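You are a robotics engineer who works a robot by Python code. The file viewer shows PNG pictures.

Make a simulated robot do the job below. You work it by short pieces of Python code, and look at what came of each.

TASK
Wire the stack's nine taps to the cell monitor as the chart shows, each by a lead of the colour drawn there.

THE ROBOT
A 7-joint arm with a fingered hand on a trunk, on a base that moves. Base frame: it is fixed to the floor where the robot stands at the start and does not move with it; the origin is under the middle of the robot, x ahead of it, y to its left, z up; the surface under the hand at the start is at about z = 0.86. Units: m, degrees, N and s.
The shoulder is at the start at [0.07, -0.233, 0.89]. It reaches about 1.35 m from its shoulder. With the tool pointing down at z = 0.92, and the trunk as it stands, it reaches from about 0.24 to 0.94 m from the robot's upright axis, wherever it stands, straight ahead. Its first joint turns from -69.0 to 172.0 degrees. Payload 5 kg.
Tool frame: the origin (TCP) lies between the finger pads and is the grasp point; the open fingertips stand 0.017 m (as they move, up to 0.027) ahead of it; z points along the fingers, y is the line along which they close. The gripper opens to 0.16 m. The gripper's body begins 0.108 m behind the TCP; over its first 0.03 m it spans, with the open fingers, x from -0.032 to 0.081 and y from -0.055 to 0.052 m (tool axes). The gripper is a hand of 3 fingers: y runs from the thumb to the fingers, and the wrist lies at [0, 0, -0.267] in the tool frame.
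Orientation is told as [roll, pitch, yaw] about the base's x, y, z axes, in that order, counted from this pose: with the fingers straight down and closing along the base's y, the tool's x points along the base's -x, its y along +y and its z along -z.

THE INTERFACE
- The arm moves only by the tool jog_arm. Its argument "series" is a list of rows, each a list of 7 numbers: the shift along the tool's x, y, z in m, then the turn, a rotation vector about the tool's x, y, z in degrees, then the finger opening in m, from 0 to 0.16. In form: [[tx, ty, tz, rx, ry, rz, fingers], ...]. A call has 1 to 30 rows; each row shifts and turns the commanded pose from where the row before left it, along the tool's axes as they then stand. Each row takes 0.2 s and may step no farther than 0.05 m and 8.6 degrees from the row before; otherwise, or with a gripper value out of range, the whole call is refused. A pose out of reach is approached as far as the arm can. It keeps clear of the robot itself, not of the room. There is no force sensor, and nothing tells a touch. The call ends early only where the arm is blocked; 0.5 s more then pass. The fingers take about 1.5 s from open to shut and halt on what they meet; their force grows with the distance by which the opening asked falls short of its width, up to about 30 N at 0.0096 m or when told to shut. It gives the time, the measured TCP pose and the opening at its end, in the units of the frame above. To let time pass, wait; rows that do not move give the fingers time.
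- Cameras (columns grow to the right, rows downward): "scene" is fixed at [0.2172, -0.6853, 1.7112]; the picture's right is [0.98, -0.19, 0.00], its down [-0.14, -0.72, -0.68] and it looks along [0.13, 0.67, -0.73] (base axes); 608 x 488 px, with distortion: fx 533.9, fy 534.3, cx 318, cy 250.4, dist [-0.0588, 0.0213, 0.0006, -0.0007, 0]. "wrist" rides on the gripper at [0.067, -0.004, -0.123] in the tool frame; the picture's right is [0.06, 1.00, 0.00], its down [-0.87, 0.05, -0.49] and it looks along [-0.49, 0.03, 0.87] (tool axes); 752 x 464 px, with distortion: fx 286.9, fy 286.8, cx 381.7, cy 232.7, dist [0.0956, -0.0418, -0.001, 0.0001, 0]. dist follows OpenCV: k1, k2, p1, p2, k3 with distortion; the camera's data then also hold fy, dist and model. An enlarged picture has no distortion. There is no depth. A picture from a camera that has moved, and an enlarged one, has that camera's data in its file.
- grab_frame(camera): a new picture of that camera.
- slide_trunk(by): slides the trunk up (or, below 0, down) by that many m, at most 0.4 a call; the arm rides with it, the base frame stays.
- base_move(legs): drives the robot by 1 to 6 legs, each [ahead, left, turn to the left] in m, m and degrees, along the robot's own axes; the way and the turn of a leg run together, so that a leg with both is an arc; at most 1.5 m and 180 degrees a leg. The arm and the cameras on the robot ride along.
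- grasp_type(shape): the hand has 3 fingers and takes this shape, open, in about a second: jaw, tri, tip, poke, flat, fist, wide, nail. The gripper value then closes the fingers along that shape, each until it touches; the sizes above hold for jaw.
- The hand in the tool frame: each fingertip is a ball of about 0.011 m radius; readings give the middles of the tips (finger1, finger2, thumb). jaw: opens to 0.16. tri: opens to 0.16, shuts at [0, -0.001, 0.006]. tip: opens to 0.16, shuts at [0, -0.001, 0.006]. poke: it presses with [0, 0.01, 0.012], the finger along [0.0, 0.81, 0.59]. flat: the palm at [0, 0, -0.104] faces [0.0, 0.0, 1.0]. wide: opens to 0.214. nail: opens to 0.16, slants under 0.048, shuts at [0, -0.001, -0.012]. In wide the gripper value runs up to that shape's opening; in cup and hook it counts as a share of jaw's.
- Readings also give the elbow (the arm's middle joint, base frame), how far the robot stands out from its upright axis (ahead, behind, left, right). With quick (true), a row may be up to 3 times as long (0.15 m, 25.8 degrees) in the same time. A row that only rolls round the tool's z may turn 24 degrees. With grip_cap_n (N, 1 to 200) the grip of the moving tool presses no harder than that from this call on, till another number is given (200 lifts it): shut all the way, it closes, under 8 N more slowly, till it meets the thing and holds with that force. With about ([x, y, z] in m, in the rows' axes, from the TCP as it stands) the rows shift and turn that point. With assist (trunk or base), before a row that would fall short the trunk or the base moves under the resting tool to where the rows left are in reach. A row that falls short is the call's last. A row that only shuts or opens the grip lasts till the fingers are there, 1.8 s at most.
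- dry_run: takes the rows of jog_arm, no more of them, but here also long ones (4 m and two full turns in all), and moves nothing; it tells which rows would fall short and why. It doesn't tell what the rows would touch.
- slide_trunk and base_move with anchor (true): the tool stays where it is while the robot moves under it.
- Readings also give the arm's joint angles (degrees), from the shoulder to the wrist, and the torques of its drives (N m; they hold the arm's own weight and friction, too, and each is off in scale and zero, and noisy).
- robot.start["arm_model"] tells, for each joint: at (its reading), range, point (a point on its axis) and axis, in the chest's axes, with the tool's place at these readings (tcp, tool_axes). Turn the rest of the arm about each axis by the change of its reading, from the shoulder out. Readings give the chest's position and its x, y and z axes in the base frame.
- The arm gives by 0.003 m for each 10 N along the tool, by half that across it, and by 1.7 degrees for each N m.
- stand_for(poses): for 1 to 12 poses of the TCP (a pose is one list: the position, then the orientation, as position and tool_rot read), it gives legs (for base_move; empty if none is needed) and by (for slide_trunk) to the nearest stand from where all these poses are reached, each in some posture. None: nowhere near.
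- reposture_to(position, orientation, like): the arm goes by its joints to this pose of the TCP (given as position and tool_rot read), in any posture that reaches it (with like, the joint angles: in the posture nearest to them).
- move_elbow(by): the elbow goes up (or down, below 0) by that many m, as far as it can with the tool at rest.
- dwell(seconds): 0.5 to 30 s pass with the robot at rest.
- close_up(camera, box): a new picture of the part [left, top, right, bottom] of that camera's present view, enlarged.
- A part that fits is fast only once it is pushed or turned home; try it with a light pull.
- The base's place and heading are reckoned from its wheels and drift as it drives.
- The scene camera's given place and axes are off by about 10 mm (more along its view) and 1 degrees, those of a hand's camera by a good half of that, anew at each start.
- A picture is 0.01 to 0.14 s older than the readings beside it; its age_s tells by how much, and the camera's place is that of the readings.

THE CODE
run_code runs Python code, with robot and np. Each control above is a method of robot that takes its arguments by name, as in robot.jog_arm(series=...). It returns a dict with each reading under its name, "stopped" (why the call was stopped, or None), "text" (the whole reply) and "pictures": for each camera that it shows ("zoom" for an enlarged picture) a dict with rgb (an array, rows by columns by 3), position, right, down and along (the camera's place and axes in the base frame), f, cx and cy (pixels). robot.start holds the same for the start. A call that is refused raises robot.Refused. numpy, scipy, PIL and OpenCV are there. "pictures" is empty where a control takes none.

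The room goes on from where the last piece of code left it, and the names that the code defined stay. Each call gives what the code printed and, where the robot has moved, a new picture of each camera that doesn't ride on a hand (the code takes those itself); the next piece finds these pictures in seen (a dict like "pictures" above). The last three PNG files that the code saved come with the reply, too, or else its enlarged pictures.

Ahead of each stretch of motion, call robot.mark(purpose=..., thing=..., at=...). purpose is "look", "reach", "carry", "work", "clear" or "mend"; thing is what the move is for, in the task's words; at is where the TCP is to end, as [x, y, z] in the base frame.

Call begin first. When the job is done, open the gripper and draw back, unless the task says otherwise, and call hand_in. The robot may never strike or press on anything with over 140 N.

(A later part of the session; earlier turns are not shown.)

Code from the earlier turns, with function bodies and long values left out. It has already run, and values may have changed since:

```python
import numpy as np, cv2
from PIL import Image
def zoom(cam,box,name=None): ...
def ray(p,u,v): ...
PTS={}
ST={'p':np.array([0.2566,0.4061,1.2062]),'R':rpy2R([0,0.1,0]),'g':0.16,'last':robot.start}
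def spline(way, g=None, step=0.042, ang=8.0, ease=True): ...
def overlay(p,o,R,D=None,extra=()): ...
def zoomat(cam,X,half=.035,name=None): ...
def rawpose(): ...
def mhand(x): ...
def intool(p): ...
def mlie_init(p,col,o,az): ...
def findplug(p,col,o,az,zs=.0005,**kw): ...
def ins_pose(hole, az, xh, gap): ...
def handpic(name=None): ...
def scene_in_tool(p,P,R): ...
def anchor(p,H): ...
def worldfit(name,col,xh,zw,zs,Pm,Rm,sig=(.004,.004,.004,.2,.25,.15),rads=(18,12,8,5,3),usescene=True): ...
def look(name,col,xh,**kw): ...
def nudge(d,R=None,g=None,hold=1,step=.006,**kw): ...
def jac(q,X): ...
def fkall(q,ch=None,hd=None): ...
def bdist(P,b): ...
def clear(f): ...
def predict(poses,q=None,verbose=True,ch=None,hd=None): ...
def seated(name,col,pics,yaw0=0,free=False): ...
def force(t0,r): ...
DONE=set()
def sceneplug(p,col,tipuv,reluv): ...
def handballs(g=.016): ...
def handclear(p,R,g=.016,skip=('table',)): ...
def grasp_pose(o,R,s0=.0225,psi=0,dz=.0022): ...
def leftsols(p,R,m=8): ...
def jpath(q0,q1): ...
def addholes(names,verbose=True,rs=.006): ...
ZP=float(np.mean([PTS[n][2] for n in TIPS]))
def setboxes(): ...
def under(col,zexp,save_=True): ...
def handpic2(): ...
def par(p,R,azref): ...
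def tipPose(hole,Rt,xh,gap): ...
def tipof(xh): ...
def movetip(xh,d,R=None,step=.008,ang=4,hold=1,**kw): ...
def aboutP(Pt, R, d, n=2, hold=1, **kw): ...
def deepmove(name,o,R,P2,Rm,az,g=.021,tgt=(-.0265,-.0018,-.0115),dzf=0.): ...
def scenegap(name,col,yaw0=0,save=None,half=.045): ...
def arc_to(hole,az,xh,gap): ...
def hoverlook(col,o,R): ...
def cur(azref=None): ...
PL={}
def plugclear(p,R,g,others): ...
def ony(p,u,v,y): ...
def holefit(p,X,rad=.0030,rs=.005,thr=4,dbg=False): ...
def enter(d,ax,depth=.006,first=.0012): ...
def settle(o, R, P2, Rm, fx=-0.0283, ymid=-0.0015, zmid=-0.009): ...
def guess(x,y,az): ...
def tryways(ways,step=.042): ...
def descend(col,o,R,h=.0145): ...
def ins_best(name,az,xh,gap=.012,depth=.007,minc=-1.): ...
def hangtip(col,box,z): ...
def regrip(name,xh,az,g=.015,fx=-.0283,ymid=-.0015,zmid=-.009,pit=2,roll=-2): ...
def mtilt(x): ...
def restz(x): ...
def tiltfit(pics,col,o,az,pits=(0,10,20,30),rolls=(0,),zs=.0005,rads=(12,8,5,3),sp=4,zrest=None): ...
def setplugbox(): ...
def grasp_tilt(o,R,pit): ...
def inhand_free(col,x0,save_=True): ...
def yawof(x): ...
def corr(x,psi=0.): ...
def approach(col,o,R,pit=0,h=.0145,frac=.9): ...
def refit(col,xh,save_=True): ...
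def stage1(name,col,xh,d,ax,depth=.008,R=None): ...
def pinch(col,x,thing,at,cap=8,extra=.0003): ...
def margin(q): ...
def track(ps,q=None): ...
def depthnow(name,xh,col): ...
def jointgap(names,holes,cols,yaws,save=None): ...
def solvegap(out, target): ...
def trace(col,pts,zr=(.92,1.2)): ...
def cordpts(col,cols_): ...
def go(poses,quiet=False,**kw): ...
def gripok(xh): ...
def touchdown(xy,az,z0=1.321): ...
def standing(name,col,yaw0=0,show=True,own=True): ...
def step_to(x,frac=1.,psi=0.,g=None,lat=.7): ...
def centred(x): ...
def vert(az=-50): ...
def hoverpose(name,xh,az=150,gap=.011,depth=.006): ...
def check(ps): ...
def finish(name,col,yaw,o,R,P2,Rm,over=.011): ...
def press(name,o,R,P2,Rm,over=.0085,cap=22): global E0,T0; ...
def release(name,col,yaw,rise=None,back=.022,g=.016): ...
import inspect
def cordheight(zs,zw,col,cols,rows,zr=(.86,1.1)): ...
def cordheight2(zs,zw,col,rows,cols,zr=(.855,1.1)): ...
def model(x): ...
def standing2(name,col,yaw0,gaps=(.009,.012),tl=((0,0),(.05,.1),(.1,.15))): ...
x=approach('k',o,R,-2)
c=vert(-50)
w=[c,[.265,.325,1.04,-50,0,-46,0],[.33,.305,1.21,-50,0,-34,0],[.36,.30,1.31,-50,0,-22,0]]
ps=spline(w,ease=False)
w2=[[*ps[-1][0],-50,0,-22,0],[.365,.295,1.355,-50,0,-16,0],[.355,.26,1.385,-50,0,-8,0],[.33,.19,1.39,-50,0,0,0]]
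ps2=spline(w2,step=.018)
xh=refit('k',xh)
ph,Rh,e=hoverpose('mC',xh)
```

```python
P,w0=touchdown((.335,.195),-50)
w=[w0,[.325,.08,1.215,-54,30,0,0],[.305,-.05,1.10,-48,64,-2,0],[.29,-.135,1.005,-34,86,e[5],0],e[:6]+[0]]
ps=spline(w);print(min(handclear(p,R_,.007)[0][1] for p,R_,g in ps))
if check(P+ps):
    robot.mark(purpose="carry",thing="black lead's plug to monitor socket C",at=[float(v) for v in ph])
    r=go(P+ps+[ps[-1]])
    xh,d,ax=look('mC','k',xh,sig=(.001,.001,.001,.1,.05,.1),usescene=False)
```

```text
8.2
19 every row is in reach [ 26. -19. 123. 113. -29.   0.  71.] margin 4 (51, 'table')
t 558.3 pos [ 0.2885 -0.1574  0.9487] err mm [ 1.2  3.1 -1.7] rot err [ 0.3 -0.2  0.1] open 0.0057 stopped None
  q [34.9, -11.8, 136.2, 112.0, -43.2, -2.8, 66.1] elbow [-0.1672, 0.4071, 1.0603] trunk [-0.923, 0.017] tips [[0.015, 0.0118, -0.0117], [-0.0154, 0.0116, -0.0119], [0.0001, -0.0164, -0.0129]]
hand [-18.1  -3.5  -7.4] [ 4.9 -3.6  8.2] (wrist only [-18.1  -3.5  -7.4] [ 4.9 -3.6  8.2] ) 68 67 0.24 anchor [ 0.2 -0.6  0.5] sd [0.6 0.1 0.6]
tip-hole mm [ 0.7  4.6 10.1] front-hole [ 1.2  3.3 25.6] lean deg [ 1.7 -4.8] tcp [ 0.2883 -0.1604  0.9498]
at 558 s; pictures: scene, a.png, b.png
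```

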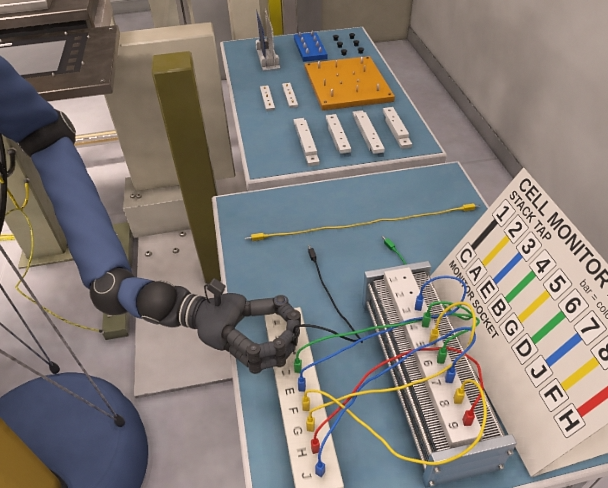

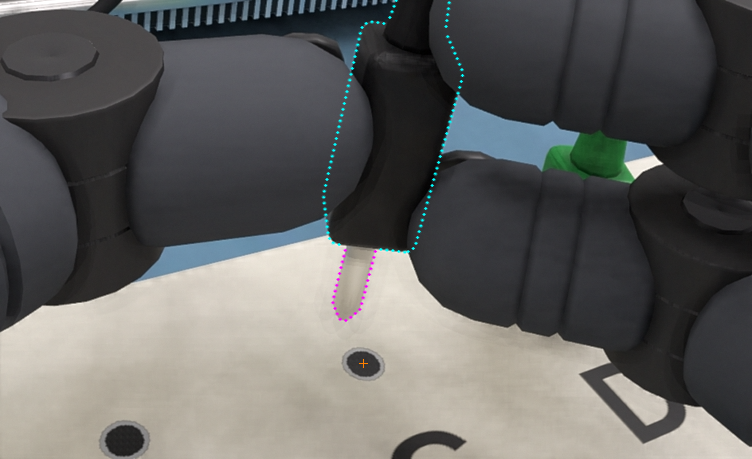

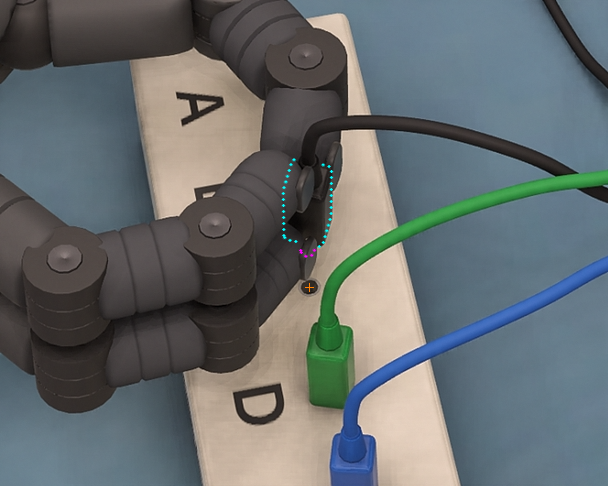

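```python
r=movetip(xh,(-d+ax*.003)*[.85,.85,1],quiet=True)
xh,d,ax=look('mC','k',xh,sig=(.001,.001,.0007,.1,.04,.1),usescene=False)
```

```text
hand [-18.2  -3.6  -7.4] [ 5.3 -4.1  8.4] (wrist only [-18.2  -3.6  -7.4] [ 5.3 -4.1  8.4] ) 68 66 0.27 anchor [ 0.5 -2.1  1.7] sd [0.3 0.1 0.4]
tip-hole mm [-0.  -1.1  2.2] front-hole [ 0.5 -2.5 17.7] lean deg [ 2.  -5.2] tcp [ 0.2876 -0.1663  0.9418]
at 559 s; pictures: scene, a.png, b.png
```

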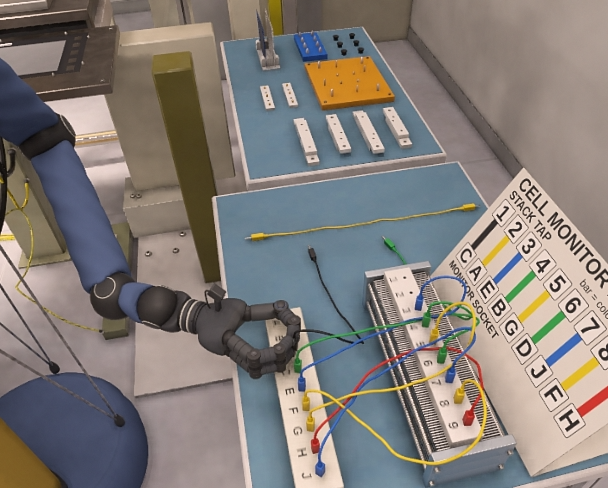

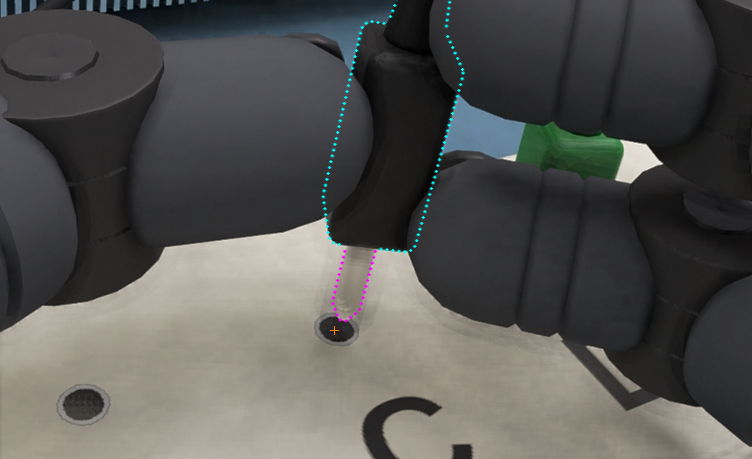

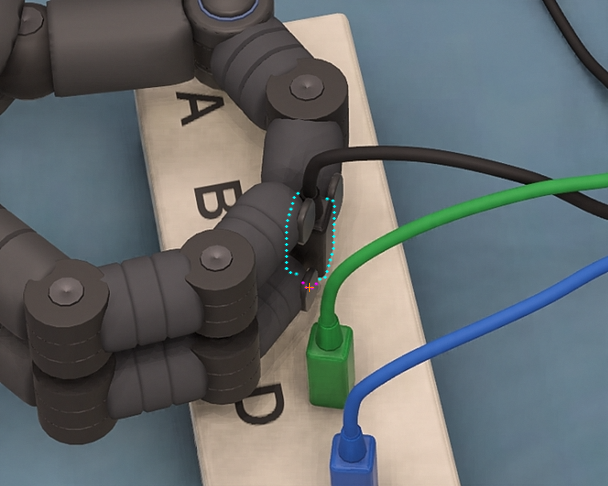

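```python
robot.mark(purpose="work",thing="plug into socket C",at=[float(v) for v in ST['p']-[0,0,.009]])
r=enter(d,ax,depth=.008)
xh2,d2=depthnow('mC',xh,'k');z=zoomat('scene',PTS['mC']+[0,0,.018],.035,'b.png')
```

```text
t 560.0 pos [ 0.2873 -0.1631  0.9336] err mm [ 0.8 -0.3  0.4] rot err [ 0.2 -0.3  0.4] open 0.0055 stopped None
  q [33.8, -11.6, 136.2, 109.8, -43.2, -1.3, 65.7] elbow [-0.1689, 0.3987, 1.0578] trunk [-0.923, 0.017] tips [[0.015, 0.0118, -0.0117], [-0.0154, 0.0116, -0.0119], [0.0001, -0.0164, -0.0129]]
  force on hand N [0.2 1.5 6.2]
hand [-17.7  -3.5  -7.3] [ 4.9 -4.2  8.7] tip-hole [-1.   0.7 -4.8] lean [ 1.8 -5.5] anchor [ 0.1 -1.9  1.4] 44 40
at 560 s; pictures: scene, a.png, b.png
```

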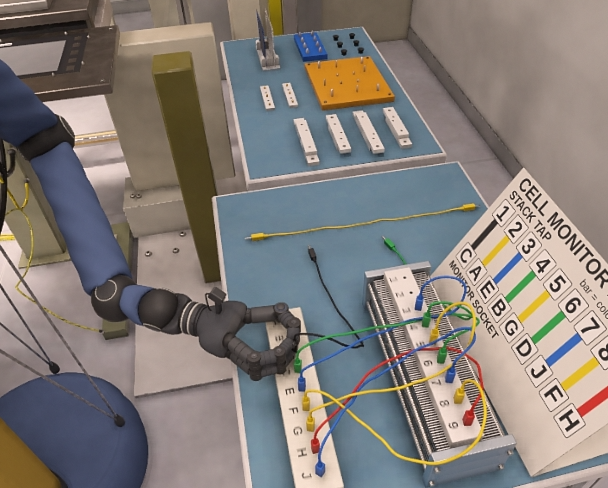

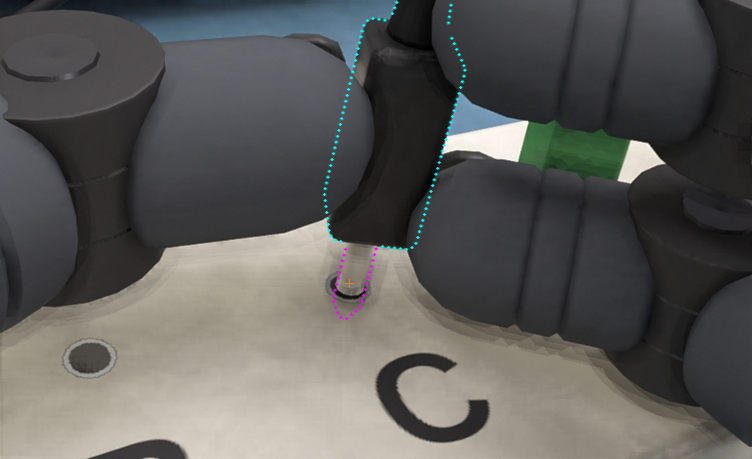

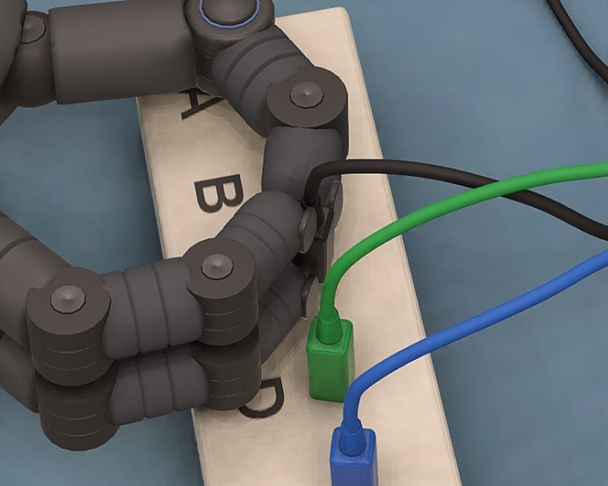

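```python
src=inspect.getsource(standing).replace("seated(name,col,[a,zs],yaw0,free=True)","seated(name,col,[a,zs] if col!='k' else [a],yaw0,free=True)")
exec(src)
src2=inspect.getsource(standing2).replace("fitplug([a,zs],col","fitplug([a,zs] if col!='k' else [a],col");exec(src2)
r=go(regrip('mC',xh2,150,fx=-.029,ymid=-.0007,zmid=-.008,pit=5,roll=-2))
o,R,P2,Rm=standing2('mC','k',-24,gaps=(.0105,),tl=((0,0),(.06,.06)));print(handclear(P2,Rm,.014), settle(o,R,P2,Rm,fx=-.029)*1000)
```

```text
move [ 2.7 -1.3 10.3] [('mD', 3.3), ('monitor', 13.9)]
t 561.2 pos [ 0.2891 -0.1642  0.9412] err mm [-0.1 -0.1 -2.3] rot err [-0.1 -0.1 -0.1] open 0.0147 stopped None
  q [35.8, -11.0, 136.5, 113.8, -41.9, -9.3, 69.0] elbow [-0.1599, 0.4104, 1.0659] trunk [-0.923, 0.017] tips [[0.0148, 0.018, -0.0124], [-0.015, 0.0182, -0.0117], [0.0005, -0.02, -0.0126]]
10.3 [-23.1   4.3   1.6] [-0.2 -0.1] 105 97 0.23
10.3 [-23.    4.4   1.7] [-0.2 -0.1] 103 95 0.24
in tool [-27.1  -3.3  -7.6] [6.9 1.5 4.9]
[('mD', 2.8), ('monitor', 11.9), ('mE', 30.6)] [ 0.999  -0.4675  1.7772]
at 561 s; pictures: scene, a.png, b.png
```

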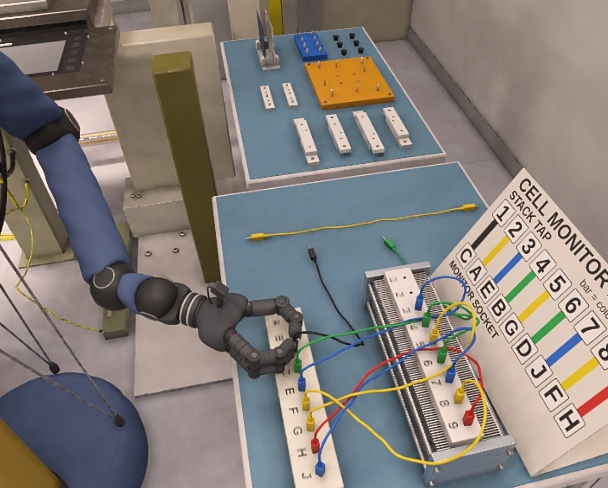

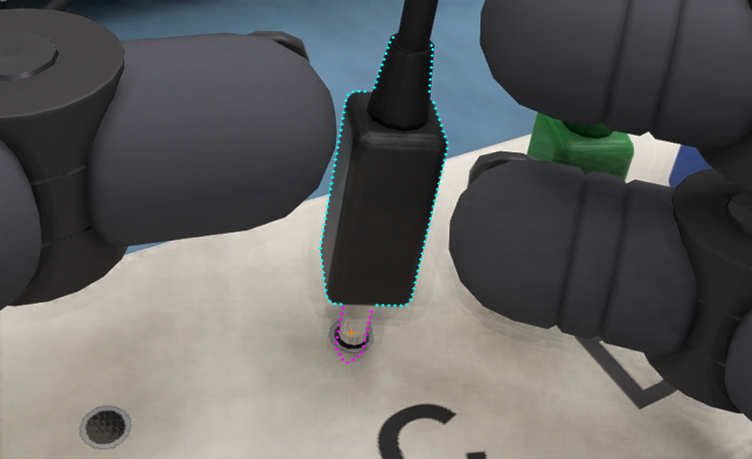

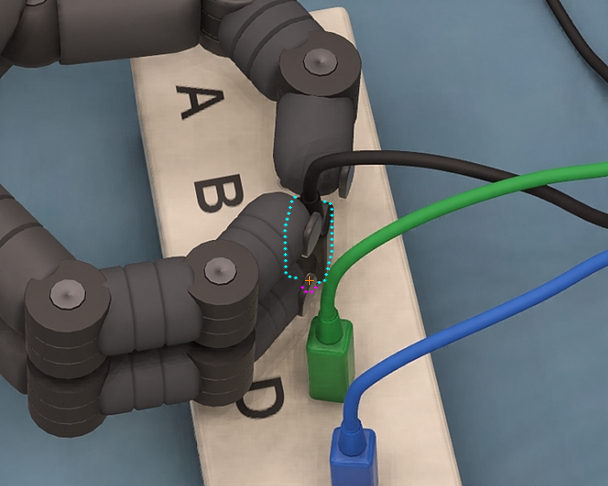

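```python
F,tr=press('mC',o,R,P2,Rm,over=.012)
o,R,P2,Rm=standing('mC','k',-22,own=False)
```

```text
t 565.0 pos [ 0.288  -0.1635  0.9313] err mm [-1.5 -1.4  8.3] rot err [-0.2 -0.5 -0.2] open 0.0027 stopped None
  q [35.3, -11.0, 136.2, 111.9, -41.6, -7.9, 68.3] elbow [-0.156, 0.4065, 1.0618] trunk [-0.923, 0.017] tips [[0.0152, 0.0078, -0.011], [-0.015, 0.0133, -0.012], [0.0, -0.0149, -0.0141]]
  force on hand N [-3.5  2.9 26.6]
gap 10.3 travel [ -1.1   2.6 -11.7] yield 10.6
mC gap mm 0.77 yaw -18 tilt [0.1 0.3] off [0.14 0.11] 49 39 0.48 sd 0.33
anchors [[0.6, -2.4, 1.1]] plug in tool [-25.7  -2.6  -8.6] [11.8  4.3  1.3] tcp [ 0.2901 -0.1651  0.9316]
at 565 s; pictures: scene, c.png, a.png, b.png
```

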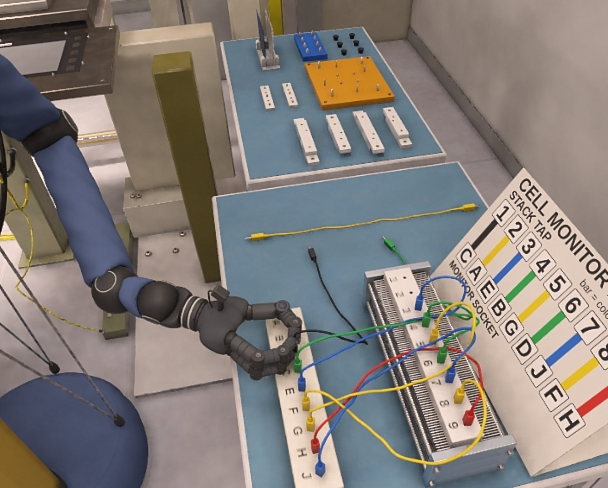

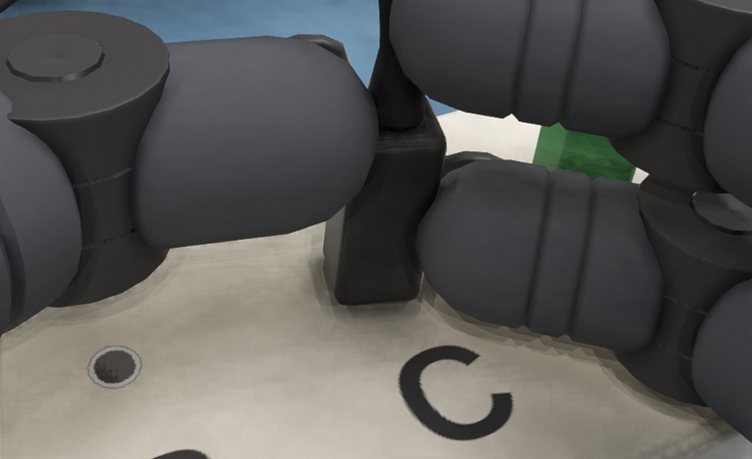

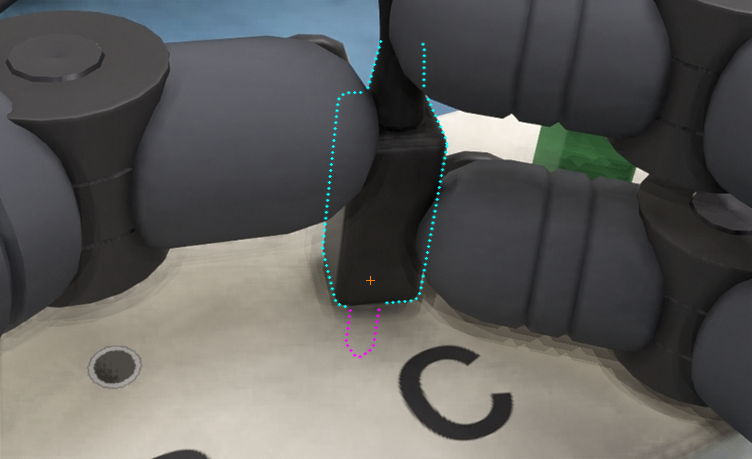

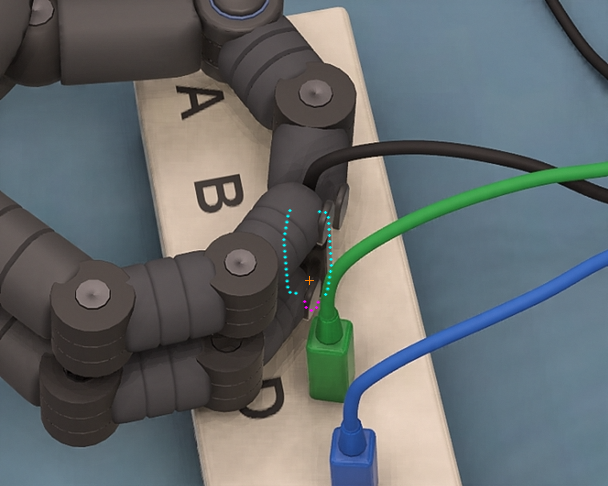

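```python
o,R,P2,Rm=release('mC','k',-20)
z=zoomat('scene',[.545,.10,ZP],.045,'c.png')
```

```text
rise 12.1
  force on hand N [-1.3 -1.2 -1. ]
mC gap mm 0.3 yaw -19 tilt [0.1 0.2] off [0.04 0.02] 86 82 0.34 sd 0.32
anchors [[0.2, -1.2, 0.6]] plug in tool [-33.8  -1.7  14.2] [11.   4.7  1.3] tcp [ 0.2717 -0.1532  0.941 ]
at 567 s; pictures: scene, a.png, b.png, c.png
```

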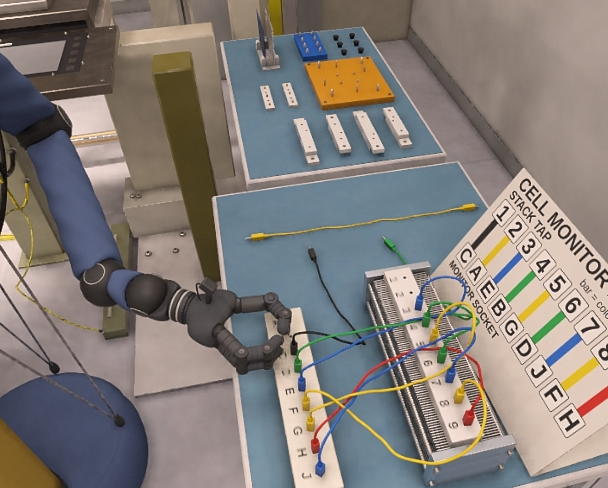

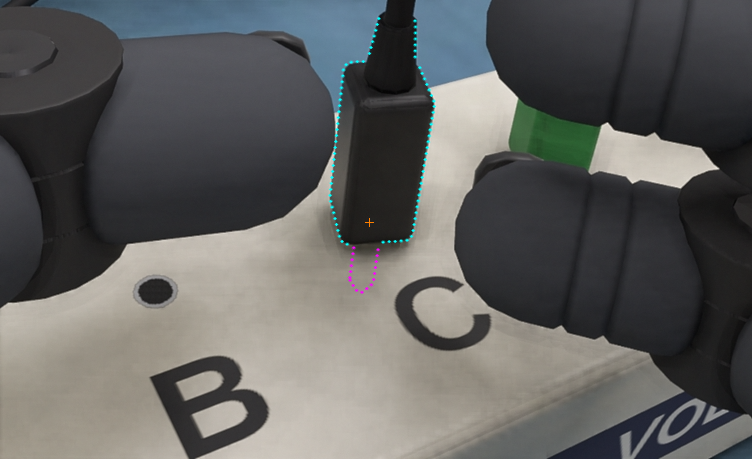

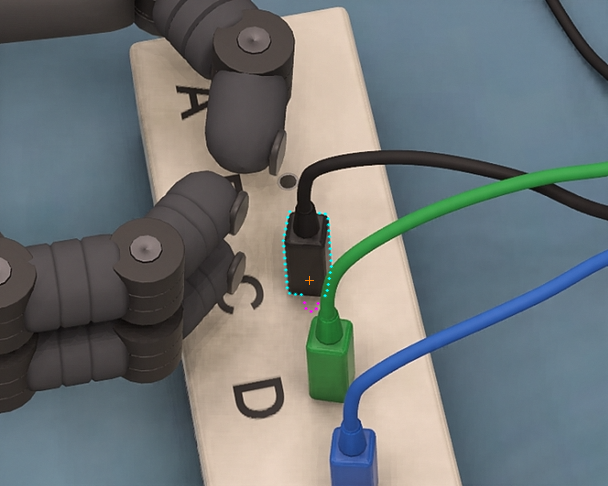

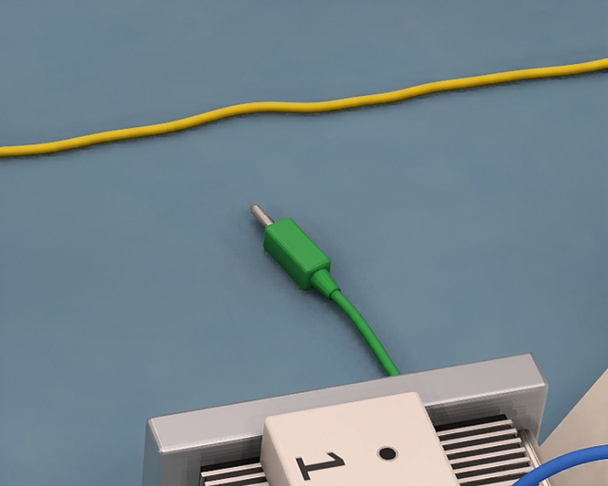

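```python
DONE.add('mC');setplugbox()
o,R=sceneplug(z,'g',(253,206),(338,294));Image.fromarray(overlay(z,o,R)).save('b.png');PL['G2b']=(o,R)
pg,Rg,azg=grasp_tilt(o,R,-2);print(pg,azg)
w=[cur(-30),[.265,-.135,.995,-34,83,-2,.019],[.31,-.03,1.07,-48,60,0,.019],[.455,.065,1.03,azg+3,18,0,.019],[pg[0],pg[1],.925,azg,-2,0,.019]]
ps=spline(w);ok=check(ps);cl=min(handclear(p,R_,.019)[0][1] for p,R_,g in ps);print(cl)
if ok and cl>20 and abs(azg+65)<15:
    robot.mark(purpose="reach",thing="free plug of the green lead from tap 4",at=[float(v) for v in pg])
    r=go(ps)
    o,R=hoverlook('g',o,R)
    x=approach('g',o,R,-2)
    print(centred(x))
    if centred(x): xh=pinch('g',x,"green lead's plug to monitor socket B",PTS['mB']+[0,0,.025])
```

```text
g front [0.5362 0.1111 0.8666] az -73.5 pitch 1.0 82 81 0.25
[0.54   0.0947 0.861 ] -73.50121523422186
15 every row is in reach [103.  42. 134.  85.  39.  14.   6.] margin 9 (96, 'monitor')
30.4
t 570.6 pos [0.5395 0.0928 0.9235] err mm [-0.5 -1.9 -1.5] rot err [ 0.1 -0.2  0.1] open 0.0185 stopped None
  q [86.4, 31.6, 118.7, 82.7, 64.6, -0.9, 20.5] elbow [0.2755, 0.3558, 1.4859] trunk [-0.923, 0.017] tips [[0.0152, 0.0206, -0.012], [-0.0148, 0.02, -0.0122], [-0.0001, -0.0204, -0.0125]]
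g front [0.5365 0.1126 0.8668] az -72.8 pitch 0.6 124 114 0.43
g in hand [-18.   -0.6  10.3] [-0.9  2.3  0. ] 139 125 0.33
corr [-1.   0.4 15.3] -0.0
g in hand [-17.3  -0.4  -2.8] [-1.   1.6  0.1] 150 136 0.31
corr [-0.3  0.7  2.2] 0.1 None
True
t 575.8 pos [0.541  0.0992 0.8845] err mm [ 0.6  1.8 -0.8] rot err [ 0.  -0.1 -0.1] open 0.0078 stopped None
  q [83.1, 32.1, 121.8, 79.5, 62.8, -2.0, 22.1] elbow [0.2773, 0.3545, 1.4571] trunk [-0.923, 0.017] tips [[0.015, 0.0122, -0.0124], [-0.0151, 0.0129, -0.0125], [-0.0008, -0.0158, -0.014]]
g in hand [-16.2  -1.8  -5.6] [-0.1  1.1  3. ] tip [-31.8  -2.6  -5.3] 101 91 0.29
at 576 s; pictures: scene, b.png, a.png
```

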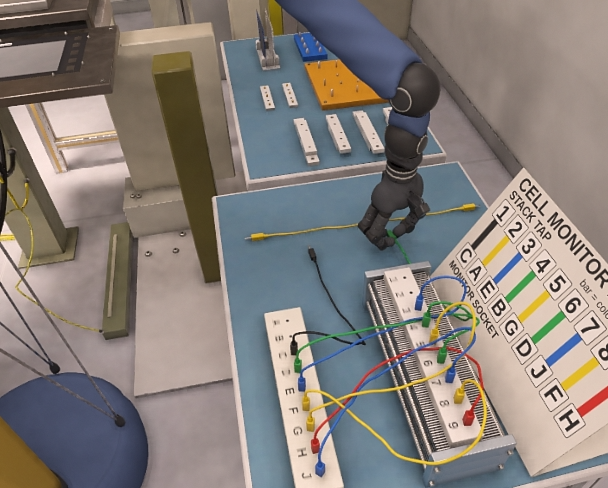

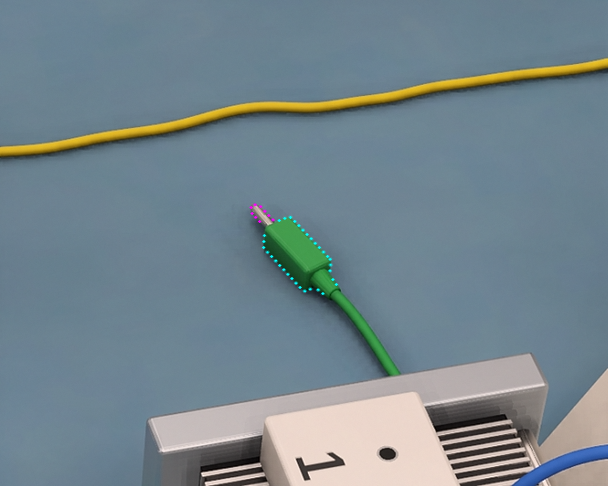

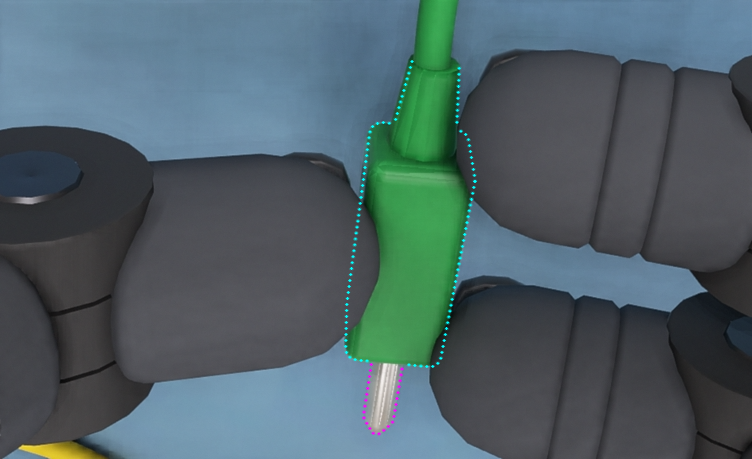

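```python
ph,Rh,e=hoverpose('mB',xh);print(e)
w=[cur(-73),[.542,.07,.98,-74,6,0,0],[.535,-.01,1.13,-72,34,0,0],[.50,-.12,1.21,-60,62,0,0],[.42,-.195,1.19,-46,79,0,0],[.33,-.18,1.10,-34,86,0,0],[.29,-.133,1.015,-30,e[4],e[5],0],e[:6]+[0]]
ps=spline(w);cl=min(handclear(p,R_,.007)[0][1] for p,R_,g in ps);print(cl)
if check(ps) and cl>5:
    robot.mark(purpose="carry",thing="green lead's plug to monitor socket B",at=[float(v) for v in ph])
    r=go(ps+[ps[-1]])
    xh,d,ax=look('mB','g',xh,sig=(.001,.001,.001,.1,.05,.1));z=zoom('scene',[290,240,490,400],'c.png')
```

```text
tilt 0.1 pitch 1.0 roll -3.0 [('monitor', -0.2), ('mC', 7.9), ('mD', 36.2)]
[0.2864638984023973, -0.12304575194752035, 0.9490018821872428, -30.0, 89.0, -3.000000000000001, 0.0]
10.4
21 every row is in reach [ 33. -19. 129. 114. -34.  -1.  69.] margin 4 (52, 'table')
t 580.5 pos [ 0.2844 -0.1233  0.9484] err mm [-2.1 -0.3 -0.6] rot err [ 0.2 -0.2 -0.1] open 0.0078 stopped None
  q [38.0, -14.0, 136.1, 113.6, -41.8, -2.5, 66.0] elbow [-0.1752, 0.4381, 1.081] trunk [-0.923, 0.017] tips [[0.015, 0.0122, -0.0124], [-0.0151, 0.0129, -0.0125], [0.0, -0.0164, -0.0125]]
hand [-16.5  -2.2  -4.8] [-0.7  0.7  3.2] (wrist only [-16.   -2.3  -5.3] [-1.2  1.   3.2] ) 112 106 0.29 anchor [ 1.1 -2.2  2.2] sd [0.1 0.  0.1]
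tip-hole mm [ 0.3  0.7 11.6] front-hole [ 0.2  0.6 27.2] lean deg [-0.1 -0.5] tcp [ 0.2857 -0.1255  0.9495]
at 581 s; pictures: scene, a.png, b.png, c.png
```

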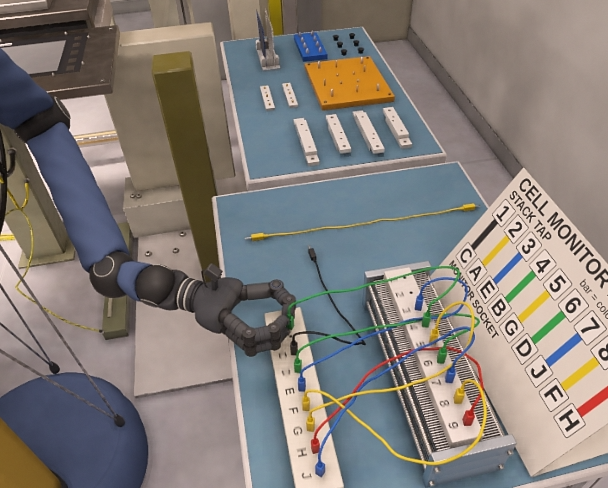

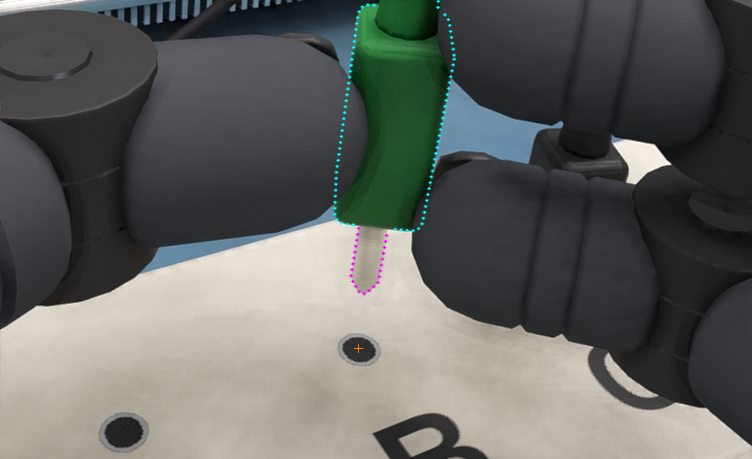

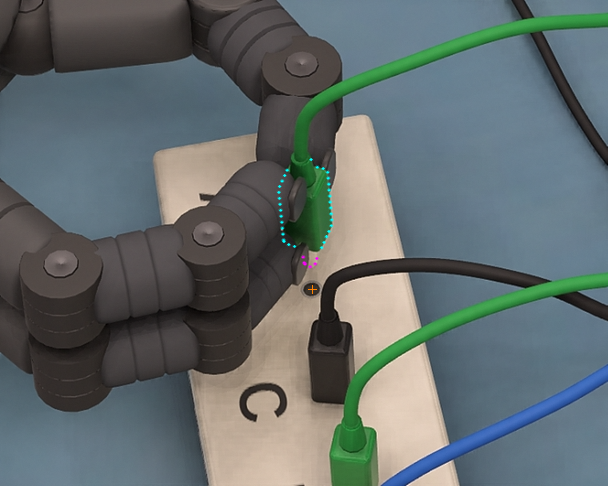

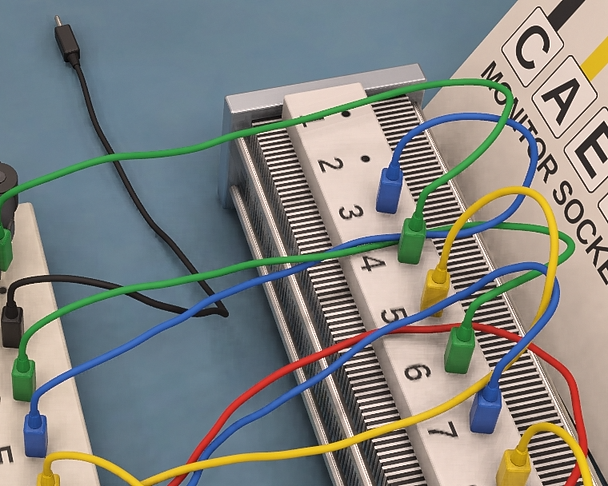

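```python
xh2,d,ax,d2=stage1('mB','g',xh,d,ax,depth=.0075)
```

```text
hand [-16.4  -2.2  -4.8] [-1.1  1.   3.2] (wrist only [-16.3  -2.2  -4.8] [-0.8  0.3  3.3] ) 98 93 0.26 anchor [ 0.6 -2.1  1.9] sd [0.1 0.1 0.1]
tip-hole mm [0.  0.8 3.2] front-hole [-0.1  0.7 18.8] lean deg [-0.3 -0.4] tcp [ 0.2855 -0.1253  0.941 ]
t 582.7 pos [ 0.2851 -0.1235  0.9299] err mm [-1.1  1.   0.5] rot err [ 0.1 -0.1 -0. ] open 0.0079 stopped None
  q [37.1, -14.1, 136.0, 111.2, -41.6, -0.8, 65.3] elbow [-0.1765, 0.43, 1.0776] trunk [-0.923, 0.017] tips [[0.015, 0.0122, -0.0124], [-0.0151, 0.0129, -0.0125], [0.0, -0.0164, -0.0125]]
  force on hand N [-1.6  0.4  2.8]
hand [-16.   -2.   -4.7] [-0.9  1.   2.6] tip-hole [-1.2  0.5 -7. ] lean [-0.   0.2] anchor [-0.5 -1.5  0.5] 54 51
at 583 s; pictures: scene, b.png, a.png
```

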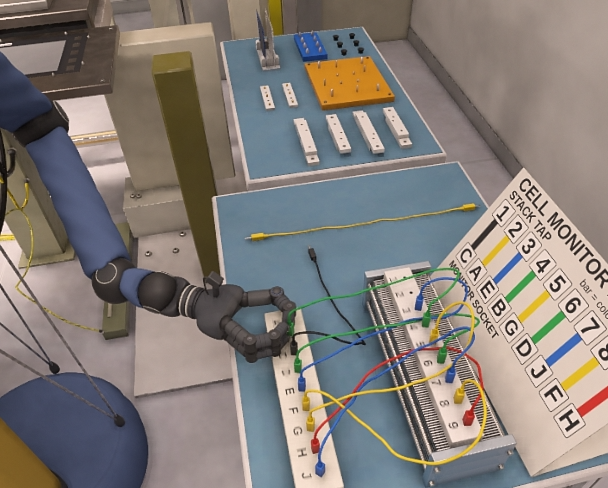

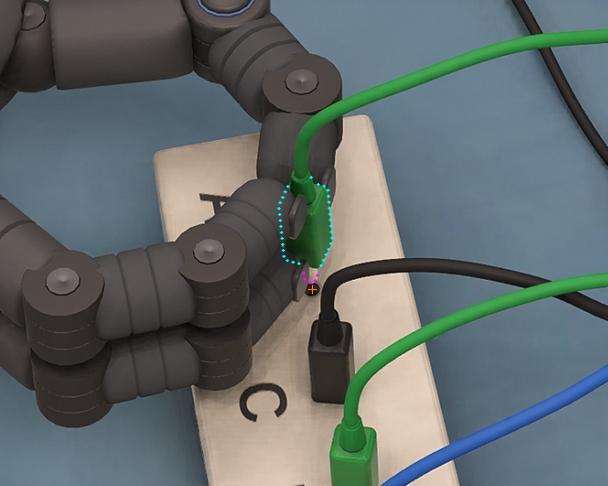

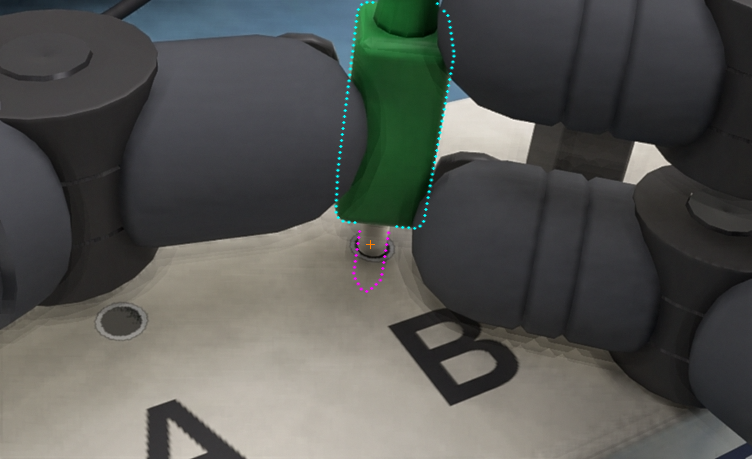

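```python
r=go(regrip('mB',xh2,150,fx=-.029,ymid=-.0007,zmid=-.008,pit=5,roll=-2))
o,R,P2,Rm=standing2('mB','g',-28,gaps=(.0085,),tl=((0,0),(.04,.04)));s_=settle(o,R,P2,Rm,fx=-.029);print(handclear(P2,Rm,.014),s_*1000)
if np.abs(s_).max()<.0035 and .006<o[2]-PTS['mB'][2]<.011:
    F,tr=press('mB',o,R,P2,Rm,over=.012)
    o,R,P2,Rm=standing('mB','g',-22,own=False)
```

```text
move [ 3.6 -1.1 12.4] [('mC', 5.9), ('monitor', 12.7)]
t 584.7 pos [ 0.2914 -0.1256  0.9413] err mm [ 1.5  0.  -0.6] rot err [-0.  -0.3  0. ] open 0.0154 stopped None
  q [38.5, -13.4, 135.7, 114.3, -40.4, -7.3, 66.6] elbow [-0.1688, 0.4372, 1.0839] trunk [-0.923, 0.017] tips [[0.0153, 0.0174, -0.0118], [-0.0147, 0.0177, -0.0121], [0.001, -0.0198, -0.0133]]
7.8 [-30.2   0.3   3.1] [0.  0.3] 139 122 0.4
7.8 [-30.2   0.3   3.1] [0.  0.3] 138 121 0.42
in tool [-28.   -0.9  -7.9] [-0.2  1.8  0.6]
[('mC', 3.8), ('monitor', 10.1), ('mD', 32.0)] [ 0.0561 -0.8922  1.0029]
t 588.2 pos [ 0.2879 -0.1261  0.9311] err mm [-0.4  0.5  8.1] rot err [-0.3 -0.8 -0.1] open 0.0032 stopped None
  q [37.8, -13.4, 135.6, 112.8, -40.3, -5.9, 66.3] elbow [-0.1714, 0.4325, 1.0847] trunk [-0.923, 0.017] tips [[0.0147, 0.0088, -0.0121], [-0.0146, 0.0135, -0.012], [-0.0003, -0.0141, -0.0141]]
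  force on hand N [-2.7  5.  28.5]
gap 7.8 travel [-2.6  0.4 -9.5] yield 10.3
mB gap mm -1.01 yaw -21 tilt [1.3 0.6] off [-0.14 -0.08] 74 66 0.48 sd 0.2
anchors [] plug in tool [-26.8  -1.9  -6.7] [8.9 3.2 2.4] tcp [ 0.2886 -0.1275  0.9311]
at 588 s; pictures: scene, c.png, a.png, b.png
```

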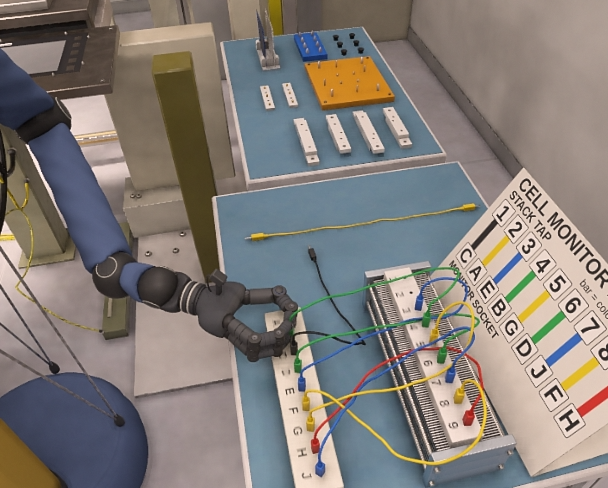

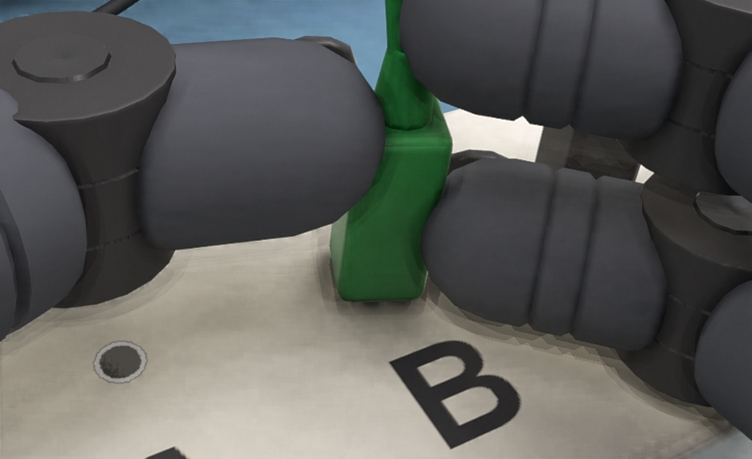

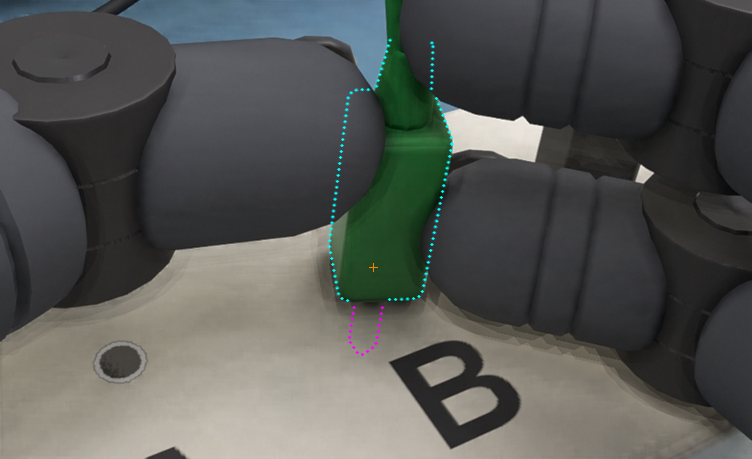

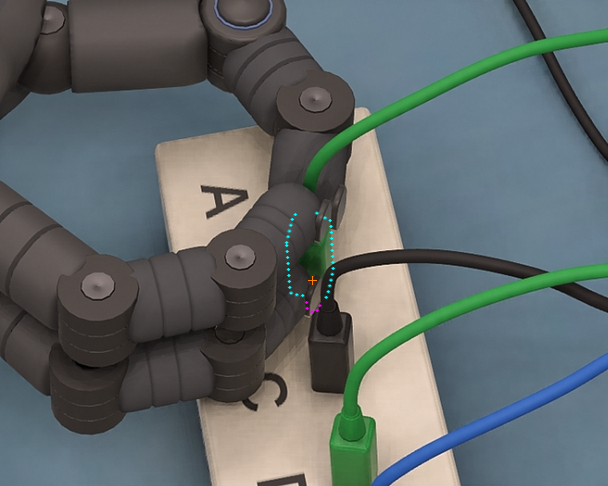

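```python
zw=handpic();Pm,Rm=rawpose();h=holefit(zw,PTS['mA']);print(h)
oo,dd=ray(zw,*h[0]);e_=(PTS['mA']-oo)-((PTS['mA']-oo)@dd)*dd;a=dict(zw);a['position']=zw['position']+e_;P2=Pm+e_;print(e_*1000,P2)
o,R=seated('mB','g',[a],-21,free=True);print(np.round(Rm.T@(o-P2)*1000,1),handclear(P2,Rm,.004))
Image.fromarray(overlay(a,o,R,extra=[PTS['mB'],PTS['mA']])).save('a.png')
z=zoom('wrist',[350,265,475,342],'b.png')
```

```text
(array([123.8307, 359.9951]), np.float64(0.8125))
[ 1.1758 -1.8909  1.4394] [ 0.2894 -0.1275  0.9316]
mB gap mm 0.08 yaw -21 tilt [0.8 0.2] off [0.14 0.2 ] 68 59 0.3 sd 0.3
[-26.3  -1.9  -7.2] [('monitor', 0.5), ('mC', 5.3), ('mD', 33.8)]
at 588 s; pictures: a.png, b.png
```

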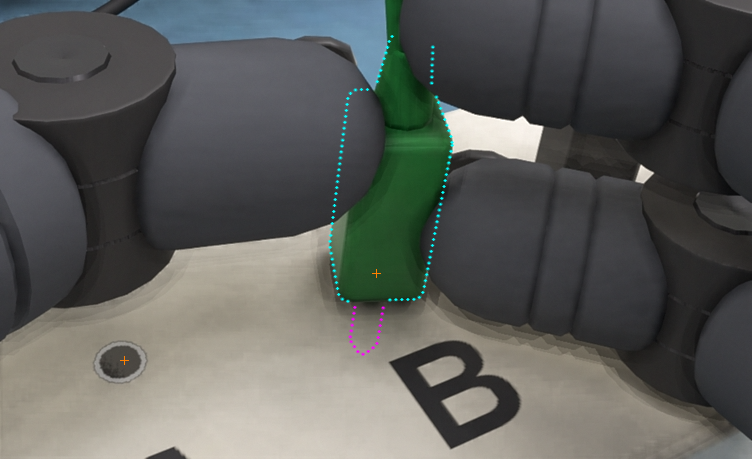

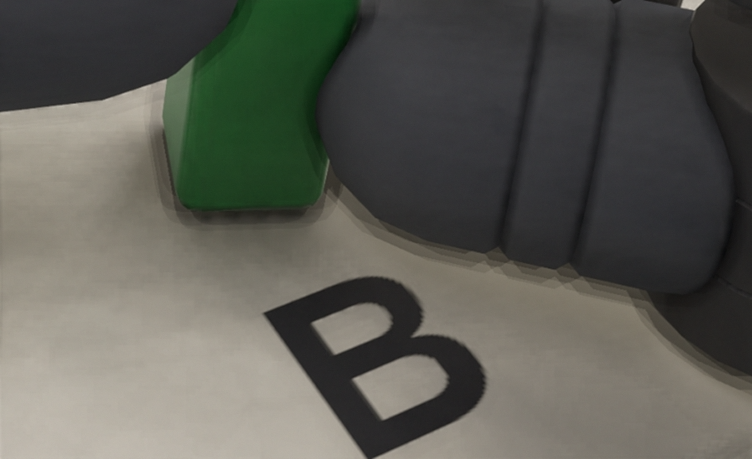

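```python
o,R,P2,Rm=release('mB','g',-21)
z=zoomat('scene',[.26,.186,ZP],.045,'c.png')
```

```text
rise 11.8
  force on hand N [-0.1  3.8  1.3]
mB gap mm 0.2 yaw -22 tilt [ 1.2 -0.4] off [ 0.06 -0.01] 133 117 0.39 sd 0.18
anchors [[0.8, -1.4, 1.1]] plug in tool [-33.8  -3.   15.9] [8.4 4.9 2.8] tcp [ 0.2698 -0.1175  0.9411]
at 590 s; pictures: scene, a.png, b.png, c.png
```

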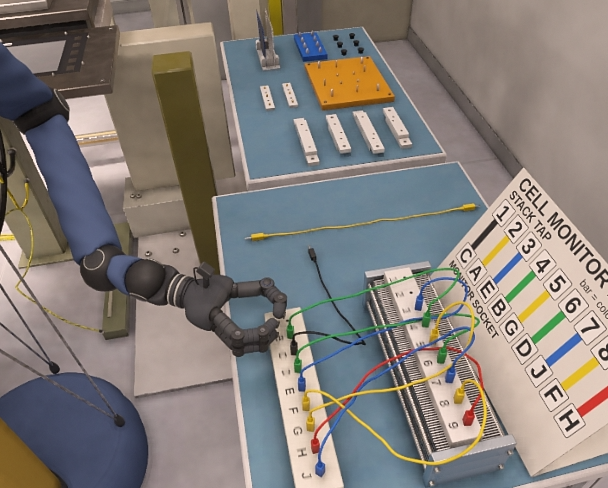

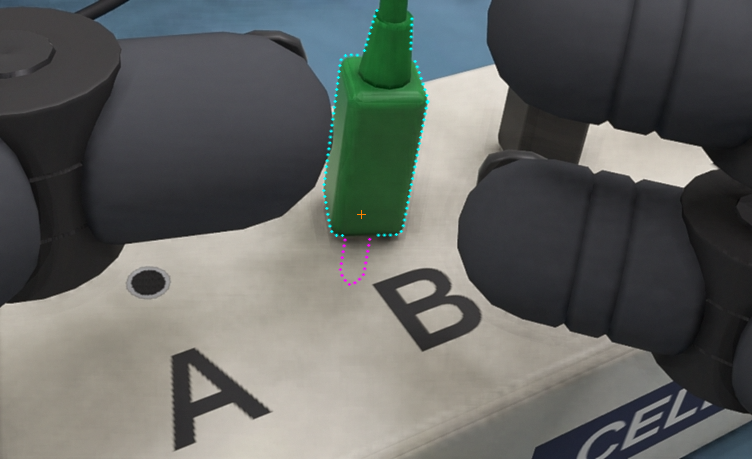

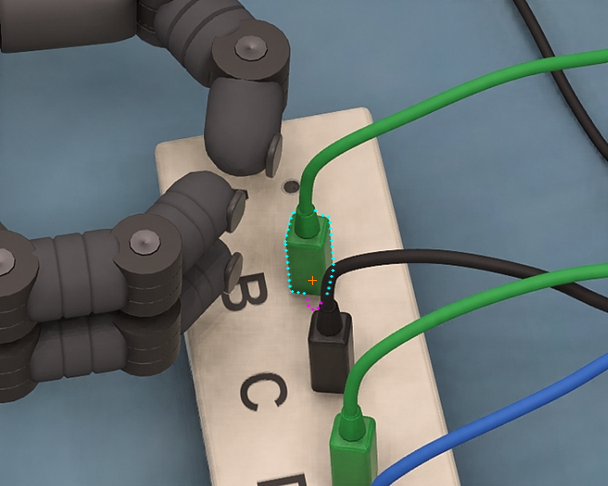

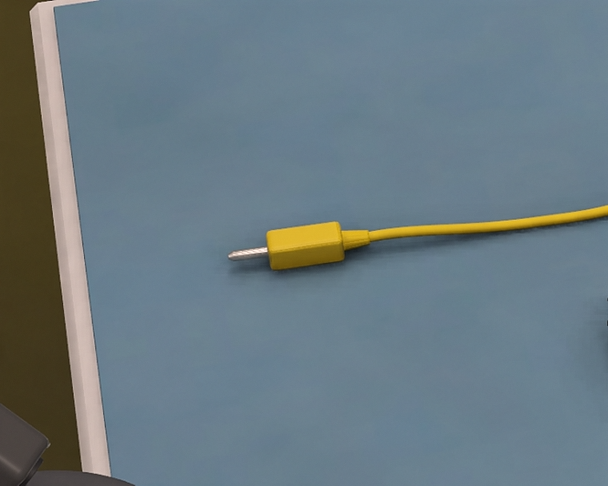

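```python
DONE.add('mB');setplugbox()
o,R=sceneplug(z,'y',(228,256),(370,237));Image.fromarray(overlay(z,o,R)).save('b.png');PL['Y3w']=(o,R)
pg,Rg,azg=grasp_tilt(o,R,-2);print(pg,azg)
w=[cur(-30),[.262,-.10,.995,-36,82,-3,.019],[.26,0.0,1.06,-50,52,-18,.019],[.262,.135,1.02,-50,12,-42,.019],[pg[0],pg[1],.925,-50,0,-50-azg,.019]]
ps=spline(w);ps[-1]=(np.r_[pg[:2],.925],Rg,.019);ok=check(ps);cl=min(handclear(p,R_,.019)[0][1] for p,R_,g in ps);print(cl)
print(np.round(track(ps)[::3]))
if ok and cl>20 and abs(azg)<8:
    robot.mark(purpose="reach",thing="plug of the last yellow lead",at=[float(v) for v in pg])
    r=go(ps)
    o,R=hoverlook('y',o,R)
    x=approach('y',o,R,-2)
    print(centred(x))
    if centred(x): xh=pinch('y',x,"yellow lead's plug to monitor socket A",PTS['mA']+[0,0,.025])
```

```text
y front [0.2454 0.1865 0.8666] az -0.9 pitch -0.4 106 102 0.45
[0.2622 0.1853 0.861 ] -0.9096941405153716
15 every row is in reach [101.  20. 136. 120.  41. -10. -67.] margin 6 (92, 'panel')
32.3
[[ 46. -15. 139. 122. -38. -10.  65.]
 [ 71. -12. 136. 135. -15. -25.  32.]
 [ 91.  -3. 132. 138.   7. -29. -10.]
 [105.   9. 130. 135.  23. -23. -46.]
 [107.  18. 133. 126.  36. -13. -65.]]
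t 593.8 pos [0.2584 0.185  0.9284] err mm [-3.8 -0.3  3.4] rot err [ 0.1 -0.2 -0.2] open 0.0174 stopped None
  q [88.5, 9.1, 123.7, 119.8, 61.7, -16.1, -61.8] elbow [0.1367, 0.5352, 1.4977] trunk [-0.923, 0.017] tips [[0.0145, 0.0189, -0.011], [-0.0151, 0.0194, -0.0112], [-0.0006, -0.0216, -0.0124]]
y front [0.2463 0.1875 0.8669] az -1.6 pitch 1.1 126 106 0.52
y in hand [-19.5   0.6   8.9] [-1.6  2.   0.3] 140 127 0.37
corr [-2.5  1.6 13.9] 0.2
y in hand [-17.8  -1.9  -4.7] [-0.2  1.8  0.3] 149 131 0.38
corr [-0.8 -0.8  0.3] 0.3 None
True
t 599.2 pos [0.2619 0.1862 0.8845] err mm [-1.6 -0.7 -0.5] rot err [0.  0.  0.1] open 0.0073 stopped None
  q [84.7, 9.3, 126.3, 115.8, 60.4, -18.2, -57.9] elbow [0.1382, 0.5295, 1.4609] trunk [-0.923, 0.017] tips [[0.0145, 0.0124, -0.0121], [-0.016, 0.0128, -0.0121], [0.0002, -0.0162, -0.0136]]
y in hand [-17.1  -2.5  -6. ] [5.4 2.5 4.2] tip [-32.6  -3.7  -5.4] 107 95 0.28
at 599 s; pictures: scene, b.png, a.png
```

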